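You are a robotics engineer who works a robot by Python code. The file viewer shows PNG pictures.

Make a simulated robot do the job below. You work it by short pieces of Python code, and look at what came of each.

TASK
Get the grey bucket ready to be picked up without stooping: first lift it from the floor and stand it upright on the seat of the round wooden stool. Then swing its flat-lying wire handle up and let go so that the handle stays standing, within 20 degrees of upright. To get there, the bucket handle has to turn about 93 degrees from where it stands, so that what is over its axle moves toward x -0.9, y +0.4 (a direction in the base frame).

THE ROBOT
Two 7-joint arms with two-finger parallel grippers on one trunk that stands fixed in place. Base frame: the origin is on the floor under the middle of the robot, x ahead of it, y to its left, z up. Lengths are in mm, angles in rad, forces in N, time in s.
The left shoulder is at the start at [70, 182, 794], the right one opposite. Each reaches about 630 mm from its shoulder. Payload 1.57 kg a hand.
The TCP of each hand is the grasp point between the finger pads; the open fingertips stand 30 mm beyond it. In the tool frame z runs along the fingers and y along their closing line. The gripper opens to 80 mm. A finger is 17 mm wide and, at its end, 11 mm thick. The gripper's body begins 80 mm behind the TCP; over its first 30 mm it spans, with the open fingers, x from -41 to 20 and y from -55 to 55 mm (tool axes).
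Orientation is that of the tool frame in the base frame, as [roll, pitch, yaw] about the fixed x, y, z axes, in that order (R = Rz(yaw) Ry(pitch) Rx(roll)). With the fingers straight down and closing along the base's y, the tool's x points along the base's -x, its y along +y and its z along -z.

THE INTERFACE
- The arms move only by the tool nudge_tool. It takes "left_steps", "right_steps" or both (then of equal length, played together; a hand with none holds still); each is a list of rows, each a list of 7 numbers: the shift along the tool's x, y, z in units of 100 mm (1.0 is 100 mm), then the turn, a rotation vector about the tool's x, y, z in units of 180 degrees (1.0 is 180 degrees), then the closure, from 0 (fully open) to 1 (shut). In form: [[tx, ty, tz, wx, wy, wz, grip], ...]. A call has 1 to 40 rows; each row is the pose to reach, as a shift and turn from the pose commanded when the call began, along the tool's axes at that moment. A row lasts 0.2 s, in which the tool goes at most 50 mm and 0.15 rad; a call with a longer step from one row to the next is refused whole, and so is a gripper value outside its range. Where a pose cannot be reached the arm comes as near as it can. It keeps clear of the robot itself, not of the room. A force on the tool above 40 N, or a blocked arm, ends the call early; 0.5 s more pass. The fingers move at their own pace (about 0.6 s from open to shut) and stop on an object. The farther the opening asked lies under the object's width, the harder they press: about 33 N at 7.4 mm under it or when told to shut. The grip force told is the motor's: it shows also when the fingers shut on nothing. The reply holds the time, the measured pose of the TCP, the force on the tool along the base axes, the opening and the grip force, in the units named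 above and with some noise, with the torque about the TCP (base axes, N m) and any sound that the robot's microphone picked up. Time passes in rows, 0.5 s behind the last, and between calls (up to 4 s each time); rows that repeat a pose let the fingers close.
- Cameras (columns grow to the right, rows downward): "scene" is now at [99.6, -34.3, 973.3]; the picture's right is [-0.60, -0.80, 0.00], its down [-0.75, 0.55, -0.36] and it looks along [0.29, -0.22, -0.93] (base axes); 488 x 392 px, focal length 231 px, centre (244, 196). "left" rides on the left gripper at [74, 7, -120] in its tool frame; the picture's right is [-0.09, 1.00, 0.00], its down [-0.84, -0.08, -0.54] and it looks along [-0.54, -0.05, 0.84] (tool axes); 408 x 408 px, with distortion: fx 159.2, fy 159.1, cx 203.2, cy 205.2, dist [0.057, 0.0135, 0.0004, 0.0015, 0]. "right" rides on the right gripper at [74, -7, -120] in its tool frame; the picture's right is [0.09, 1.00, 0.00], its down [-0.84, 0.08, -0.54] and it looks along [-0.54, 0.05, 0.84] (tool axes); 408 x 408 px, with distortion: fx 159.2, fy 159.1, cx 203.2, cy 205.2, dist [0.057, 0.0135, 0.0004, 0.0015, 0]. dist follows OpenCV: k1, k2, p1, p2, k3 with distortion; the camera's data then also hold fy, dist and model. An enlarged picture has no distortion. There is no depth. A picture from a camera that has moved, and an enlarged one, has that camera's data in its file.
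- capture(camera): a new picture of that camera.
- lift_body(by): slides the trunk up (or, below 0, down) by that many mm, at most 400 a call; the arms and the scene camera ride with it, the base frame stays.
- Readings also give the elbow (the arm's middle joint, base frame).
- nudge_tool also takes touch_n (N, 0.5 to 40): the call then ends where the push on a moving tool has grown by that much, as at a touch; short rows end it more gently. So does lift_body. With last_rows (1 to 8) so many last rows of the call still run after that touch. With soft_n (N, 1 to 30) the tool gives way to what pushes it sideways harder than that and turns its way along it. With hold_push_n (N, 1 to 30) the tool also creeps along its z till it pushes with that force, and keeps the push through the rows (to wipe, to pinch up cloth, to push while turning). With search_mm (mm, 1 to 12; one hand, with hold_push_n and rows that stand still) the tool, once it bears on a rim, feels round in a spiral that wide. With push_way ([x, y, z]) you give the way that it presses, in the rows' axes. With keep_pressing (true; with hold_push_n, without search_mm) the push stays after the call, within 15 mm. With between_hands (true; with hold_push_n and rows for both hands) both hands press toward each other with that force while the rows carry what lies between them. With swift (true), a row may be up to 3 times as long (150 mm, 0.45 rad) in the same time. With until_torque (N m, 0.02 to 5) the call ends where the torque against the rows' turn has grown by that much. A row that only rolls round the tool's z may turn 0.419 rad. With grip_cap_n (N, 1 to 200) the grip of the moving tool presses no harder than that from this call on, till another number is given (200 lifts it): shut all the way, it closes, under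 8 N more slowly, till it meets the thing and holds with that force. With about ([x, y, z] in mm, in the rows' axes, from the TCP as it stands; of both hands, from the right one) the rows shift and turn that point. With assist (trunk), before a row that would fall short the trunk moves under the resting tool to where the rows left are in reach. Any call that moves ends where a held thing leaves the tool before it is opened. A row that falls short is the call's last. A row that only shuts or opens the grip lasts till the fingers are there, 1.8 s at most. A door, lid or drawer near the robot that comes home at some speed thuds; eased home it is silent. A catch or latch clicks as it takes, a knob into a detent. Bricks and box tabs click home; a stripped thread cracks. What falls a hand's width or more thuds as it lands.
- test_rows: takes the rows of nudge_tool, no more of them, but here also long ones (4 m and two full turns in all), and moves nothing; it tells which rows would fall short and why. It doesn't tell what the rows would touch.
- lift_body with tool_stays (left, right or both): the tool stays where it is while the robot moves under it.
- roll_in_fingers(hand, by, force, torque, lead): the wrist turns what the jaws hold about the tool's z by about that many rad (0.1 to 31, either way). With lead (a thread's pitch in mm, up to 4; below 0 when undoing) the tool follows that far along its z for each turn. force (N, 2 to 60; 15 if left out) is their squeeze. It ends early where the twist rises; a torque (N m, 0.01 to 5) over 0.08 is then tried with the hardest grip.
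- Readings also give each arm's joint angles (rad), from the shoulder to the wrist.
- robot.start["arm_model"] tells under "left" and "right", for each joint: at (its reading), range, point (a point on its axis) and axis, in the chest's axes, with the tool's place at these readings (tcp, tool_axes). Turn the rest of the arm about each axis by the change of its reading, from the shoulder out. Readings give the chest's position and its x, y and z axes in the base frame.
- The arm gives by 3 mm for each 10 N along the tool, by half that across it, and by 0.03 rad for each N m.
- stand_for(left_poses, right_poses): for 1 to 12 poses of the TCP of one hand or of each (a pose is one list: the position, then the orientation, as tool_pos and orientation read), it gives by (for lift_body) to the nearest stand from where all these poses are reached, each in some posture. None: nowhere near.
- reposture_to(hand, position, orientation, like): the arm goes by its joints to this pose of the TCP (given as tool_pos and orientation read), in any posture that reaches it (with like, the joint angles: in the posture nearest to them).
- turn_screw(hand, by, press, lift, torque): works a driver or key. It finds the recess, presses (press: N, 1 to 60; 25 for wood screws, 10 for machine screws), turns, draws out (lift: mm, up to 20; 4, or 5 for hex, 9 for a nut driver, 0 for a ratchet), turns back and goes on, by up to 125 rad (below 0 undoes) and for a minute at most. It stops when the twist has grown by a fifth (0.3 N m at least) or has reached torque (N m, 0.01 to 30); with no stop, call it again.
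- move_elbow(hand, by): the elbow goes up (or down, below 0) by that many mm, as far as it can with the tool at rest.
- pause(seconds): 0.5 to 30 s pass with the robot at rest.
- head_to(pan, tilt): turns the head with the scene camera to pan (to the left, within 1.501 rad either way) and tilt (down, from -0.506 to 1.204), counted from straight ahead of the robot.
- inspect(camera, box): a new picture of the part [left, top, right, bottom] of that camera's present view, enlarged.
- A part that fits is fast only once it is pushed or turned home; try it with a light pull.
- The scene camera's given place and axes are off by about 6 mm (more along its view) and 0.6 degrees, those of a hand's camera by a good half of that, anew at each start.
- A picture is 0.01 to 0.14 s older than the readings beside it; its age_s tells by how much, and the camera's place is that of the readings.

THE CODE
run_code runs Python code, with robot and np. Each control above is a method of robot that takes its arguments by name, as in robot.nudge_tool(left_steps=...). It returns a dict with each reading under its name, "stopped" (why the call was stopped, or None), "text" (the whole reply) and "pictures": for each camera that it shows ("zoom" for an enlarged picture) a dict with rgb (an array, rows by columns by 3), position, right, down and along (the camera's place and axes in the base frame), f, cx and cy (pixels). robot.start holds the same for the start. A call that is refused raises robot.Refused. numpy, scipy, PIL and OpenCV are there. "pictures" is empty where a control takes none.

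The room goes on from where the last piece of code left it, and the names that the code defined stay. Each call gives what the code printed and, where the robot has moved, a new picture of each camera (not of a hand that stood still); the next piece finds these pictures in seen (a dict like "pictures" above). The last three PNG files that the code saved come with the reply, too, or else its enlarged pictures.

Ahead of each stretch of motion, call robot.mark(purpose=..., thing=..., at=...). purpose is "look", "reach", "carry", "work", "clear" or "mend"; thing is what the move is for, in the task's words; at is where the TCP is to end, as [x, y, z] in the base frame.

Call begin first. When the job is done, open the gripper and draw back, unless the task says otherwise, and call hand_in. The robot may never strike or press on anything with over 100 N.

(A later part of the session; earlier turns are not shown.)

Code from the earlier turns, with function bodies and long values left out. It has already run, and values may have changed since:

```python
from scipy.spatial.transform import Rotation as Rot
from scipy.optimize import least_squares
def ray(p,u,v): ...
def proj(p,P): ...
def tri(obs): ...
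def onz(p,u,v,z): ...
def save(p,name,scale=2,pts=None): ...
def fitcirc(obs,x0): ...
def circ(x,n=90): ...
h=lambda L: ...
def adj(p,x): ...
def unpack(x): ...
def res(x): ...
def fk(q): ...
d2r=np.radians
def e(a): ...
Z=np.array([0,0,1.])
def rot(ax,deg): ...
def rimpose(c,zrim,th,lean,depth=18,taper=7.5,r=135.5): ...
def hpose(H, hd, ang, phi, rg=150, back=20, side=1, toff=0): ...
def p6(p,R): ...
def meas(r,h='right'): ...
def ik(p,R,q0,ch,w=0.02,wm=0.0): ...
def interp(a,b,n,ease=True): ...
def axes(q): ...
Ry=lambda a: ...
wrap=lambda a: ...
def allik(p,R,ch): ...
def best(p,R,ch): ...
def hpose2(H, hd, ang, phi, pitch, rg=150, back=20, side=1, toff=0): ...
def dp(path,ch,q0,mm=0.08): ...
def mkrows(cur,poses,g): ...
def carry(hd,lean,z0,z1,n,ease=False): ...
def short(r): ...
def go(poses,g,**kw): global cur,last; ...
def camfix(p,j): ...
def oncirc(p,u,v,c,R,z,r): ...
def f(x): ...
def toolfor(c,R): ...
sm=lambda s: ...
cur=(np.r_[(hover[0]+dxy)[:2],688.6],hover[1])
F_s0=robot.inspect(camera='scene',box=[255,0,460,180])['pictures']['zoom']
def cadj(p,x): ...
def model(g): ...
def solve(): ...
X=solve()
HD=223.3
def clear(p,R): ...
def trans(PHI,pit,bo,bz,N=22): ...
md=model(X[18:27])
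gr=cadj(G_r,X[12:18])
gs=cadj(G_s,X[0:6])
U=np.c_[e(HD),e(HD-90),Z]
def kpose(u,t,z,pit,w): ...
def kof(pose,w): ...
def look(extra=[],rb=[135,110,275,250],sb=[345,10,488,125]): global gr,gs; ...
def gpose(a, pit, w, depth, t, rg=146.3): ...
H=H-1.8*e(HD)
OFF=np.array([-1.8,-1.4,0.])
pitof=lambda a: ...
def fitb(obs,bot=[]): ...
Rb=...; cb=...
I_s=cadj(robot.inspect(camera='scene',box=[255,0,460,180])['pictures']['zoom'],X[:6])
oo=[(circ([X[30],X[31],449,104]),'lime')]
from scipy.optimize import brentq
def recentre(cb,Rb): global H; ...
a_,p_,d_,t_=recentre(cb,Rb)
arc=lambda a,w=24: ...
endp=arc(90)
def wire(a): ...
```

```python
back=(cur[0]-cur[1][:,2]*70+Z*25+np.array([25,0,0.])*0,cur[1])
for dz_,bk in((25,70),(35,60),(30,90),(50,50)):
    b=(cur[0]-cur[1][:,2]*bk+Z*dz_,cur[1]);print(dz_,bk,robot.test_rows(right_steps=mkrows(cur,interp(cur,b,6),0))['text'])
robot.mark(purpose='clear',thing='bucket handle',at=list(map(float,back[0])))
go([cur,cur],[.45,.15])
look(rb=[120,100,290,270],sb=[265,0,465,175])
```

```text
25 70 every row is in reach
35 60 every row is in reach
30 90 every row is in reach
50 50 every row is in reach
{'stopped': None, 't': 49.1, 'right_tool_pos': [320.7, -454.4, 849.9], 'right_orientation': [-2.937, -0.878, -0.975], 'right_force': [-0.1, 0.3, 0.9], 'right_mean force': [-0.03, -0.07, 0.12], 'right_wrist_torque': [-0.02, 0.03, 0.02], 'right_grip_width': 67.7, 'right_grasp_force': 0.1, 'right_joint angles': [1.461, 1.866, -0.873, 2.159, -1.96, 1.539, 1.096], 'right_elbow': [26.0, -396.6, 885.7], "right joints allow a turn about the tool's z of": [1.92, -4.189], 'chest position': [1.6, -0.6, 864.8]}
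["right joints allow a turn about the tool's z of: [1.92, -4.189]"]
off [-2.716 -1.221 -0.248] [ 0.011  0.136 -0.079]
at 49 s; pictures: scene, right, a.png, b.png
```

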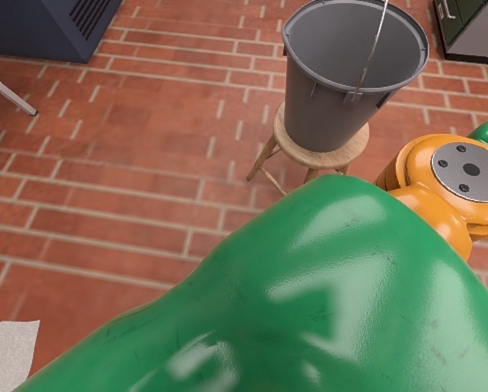

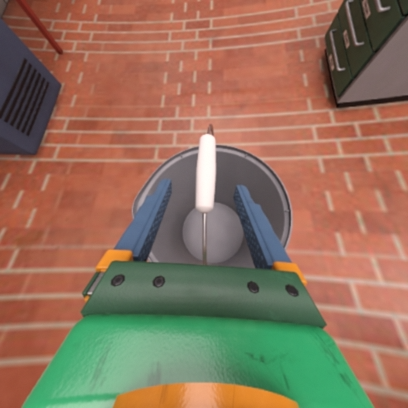

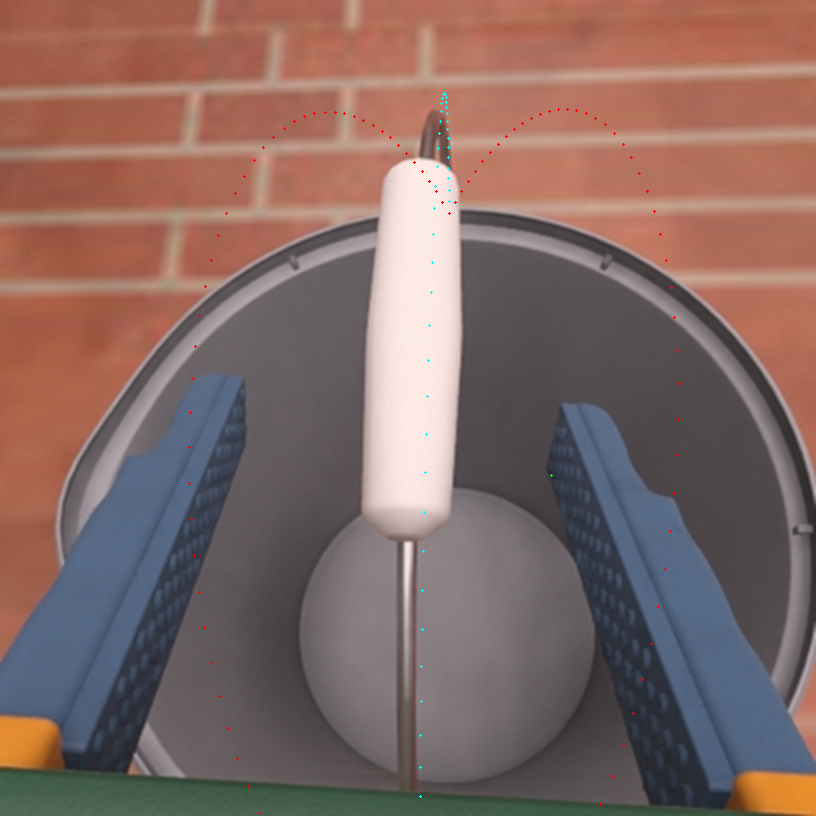

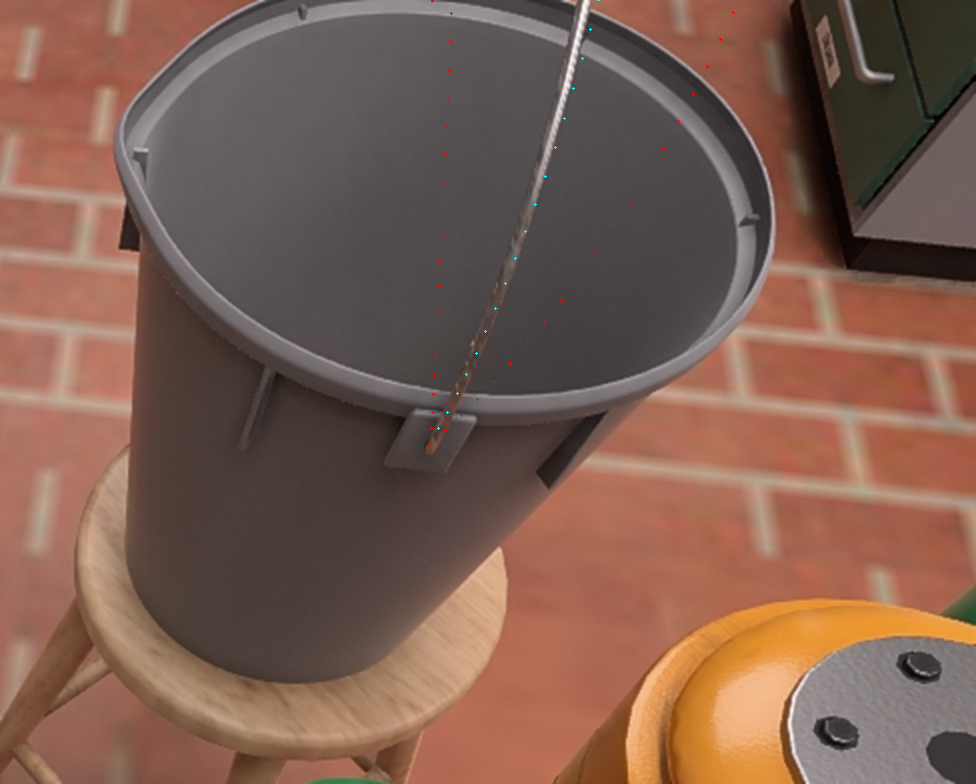

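```python
back=(cur[0]-cur[1][:,2]*90+Z*30,cur[1])
robot.mark(purpose='clear',thing='bucket handle',at=list(map(float,back[0])))
go(interp(cur,back,7),0)
look(rb=[120,100,290,270],sb=[265,0,465,175])
```

```text
{'stopped': None, 't': 51.7, 'right_tool_pos': [268.0, -410.4, 935.2], 'right_orientation': [-2.939, -0.876, -0.975], 'right_force': [0.2, -0.3, 0.3], 'right_wrist_torque': [-0.01, -0.02, -0.01], 'right_grip_width': 79.5, 'right_grasp_force': 0.1, 'right_joint angles': [0.899, 1.869, 0.152, 2.101, -1.644, 1.927, 1.103], 'right_elbow': [31.9, -389.8, 923.5], "right joints allow a turn about the tool's z of": [1.745, -4.014], 'chest position': [1.5, -0.5, 864.5]}
["right joints allow a turn about the tool's z of: [1.745, -4.014]"]
off [-2.033 -3.021 -1.096] [ 0.064  0.261 -0.167]
at 52 s; pictures: scene, right, a.png, b.png
```

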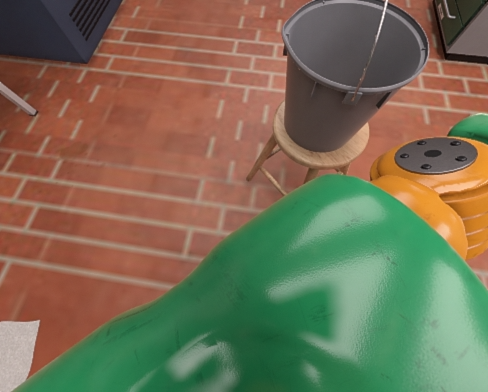

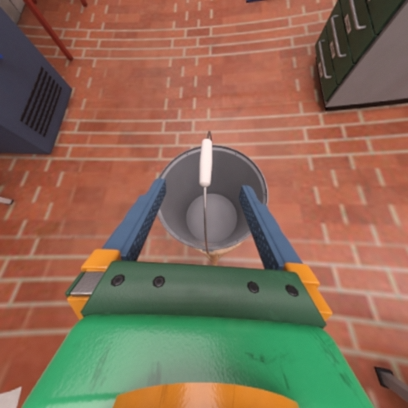

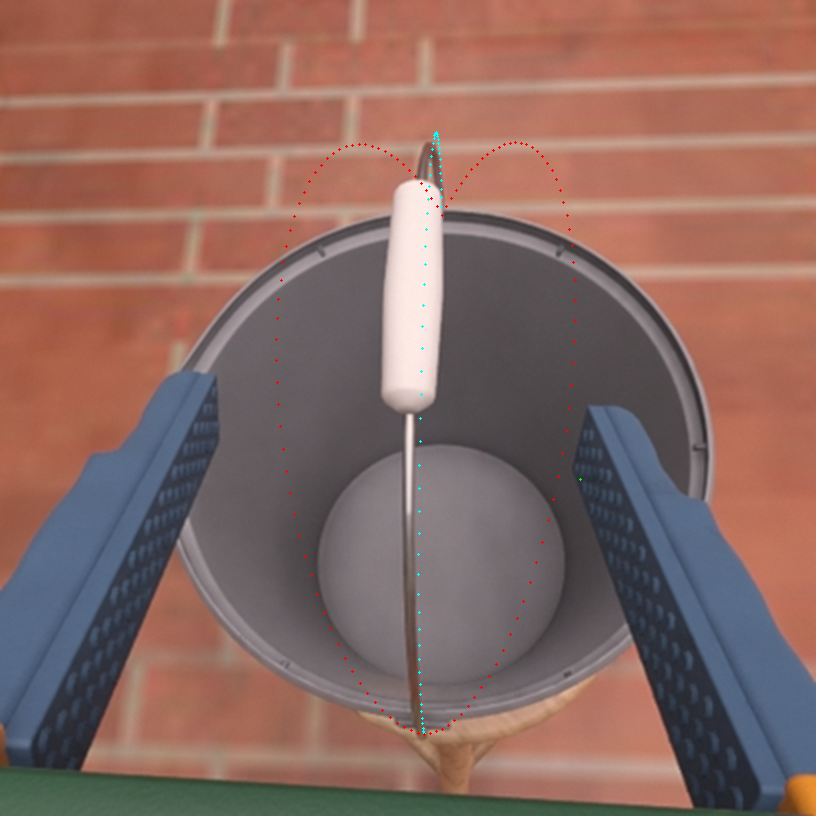

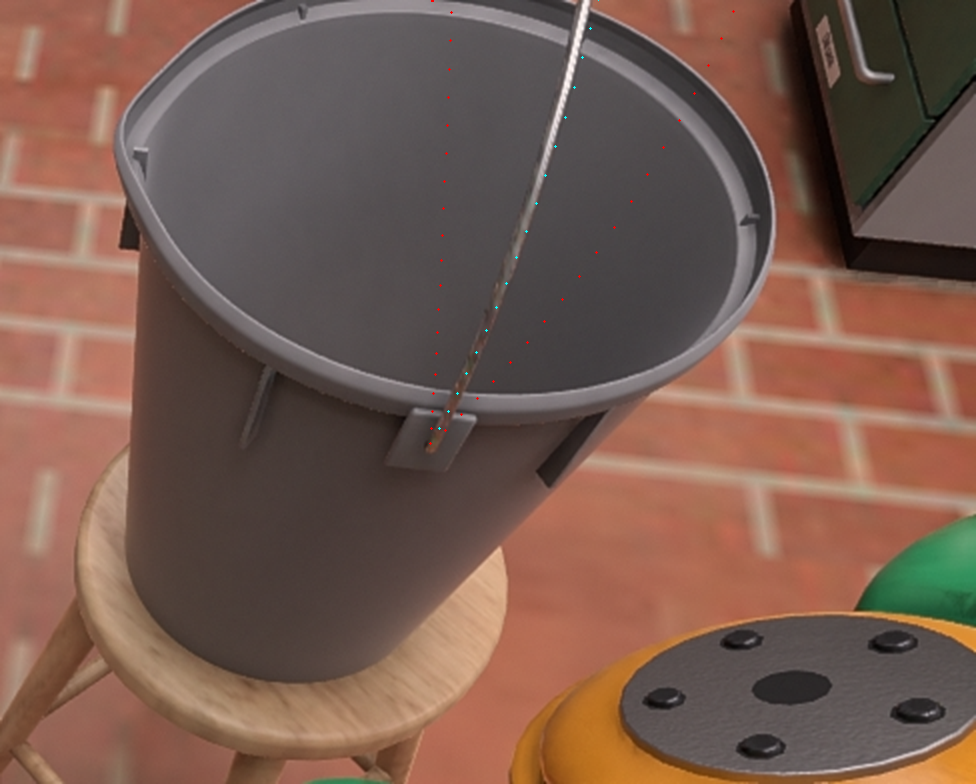

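```python
def gripcol():
    im=robot.inspect(camera='right',box=[120,100,290,270])['pictures']['zoom']['rgb'].astype(int)
    ys,xs=np.nonzero(im[110:190].min(2)>190);return xs.mean()
a=gripcol();r=robot.pause(seconds=4);b=gripcol();print(a,b,r['t'])
```

```text
206.60009837678308 206.23132183908046 55.7
at 56 s; pictures: scene, 183_zoom.png, 185_zoom.png
```

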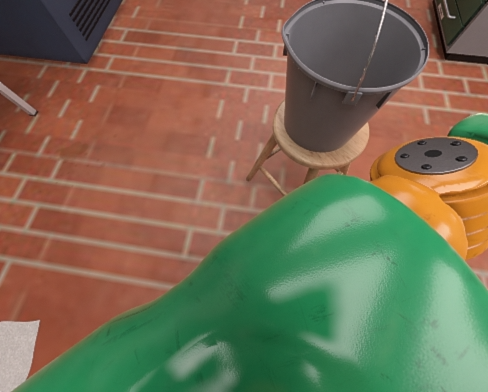

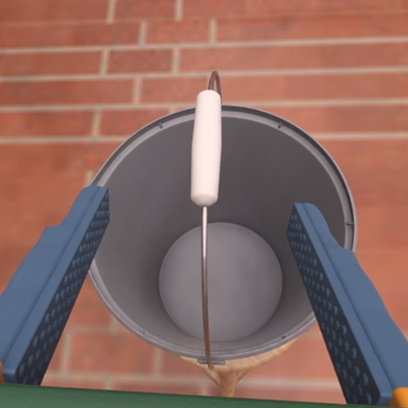

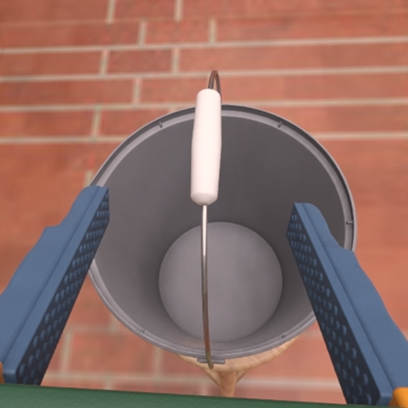

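Request:
hand_in()

```text
Handed in.
```

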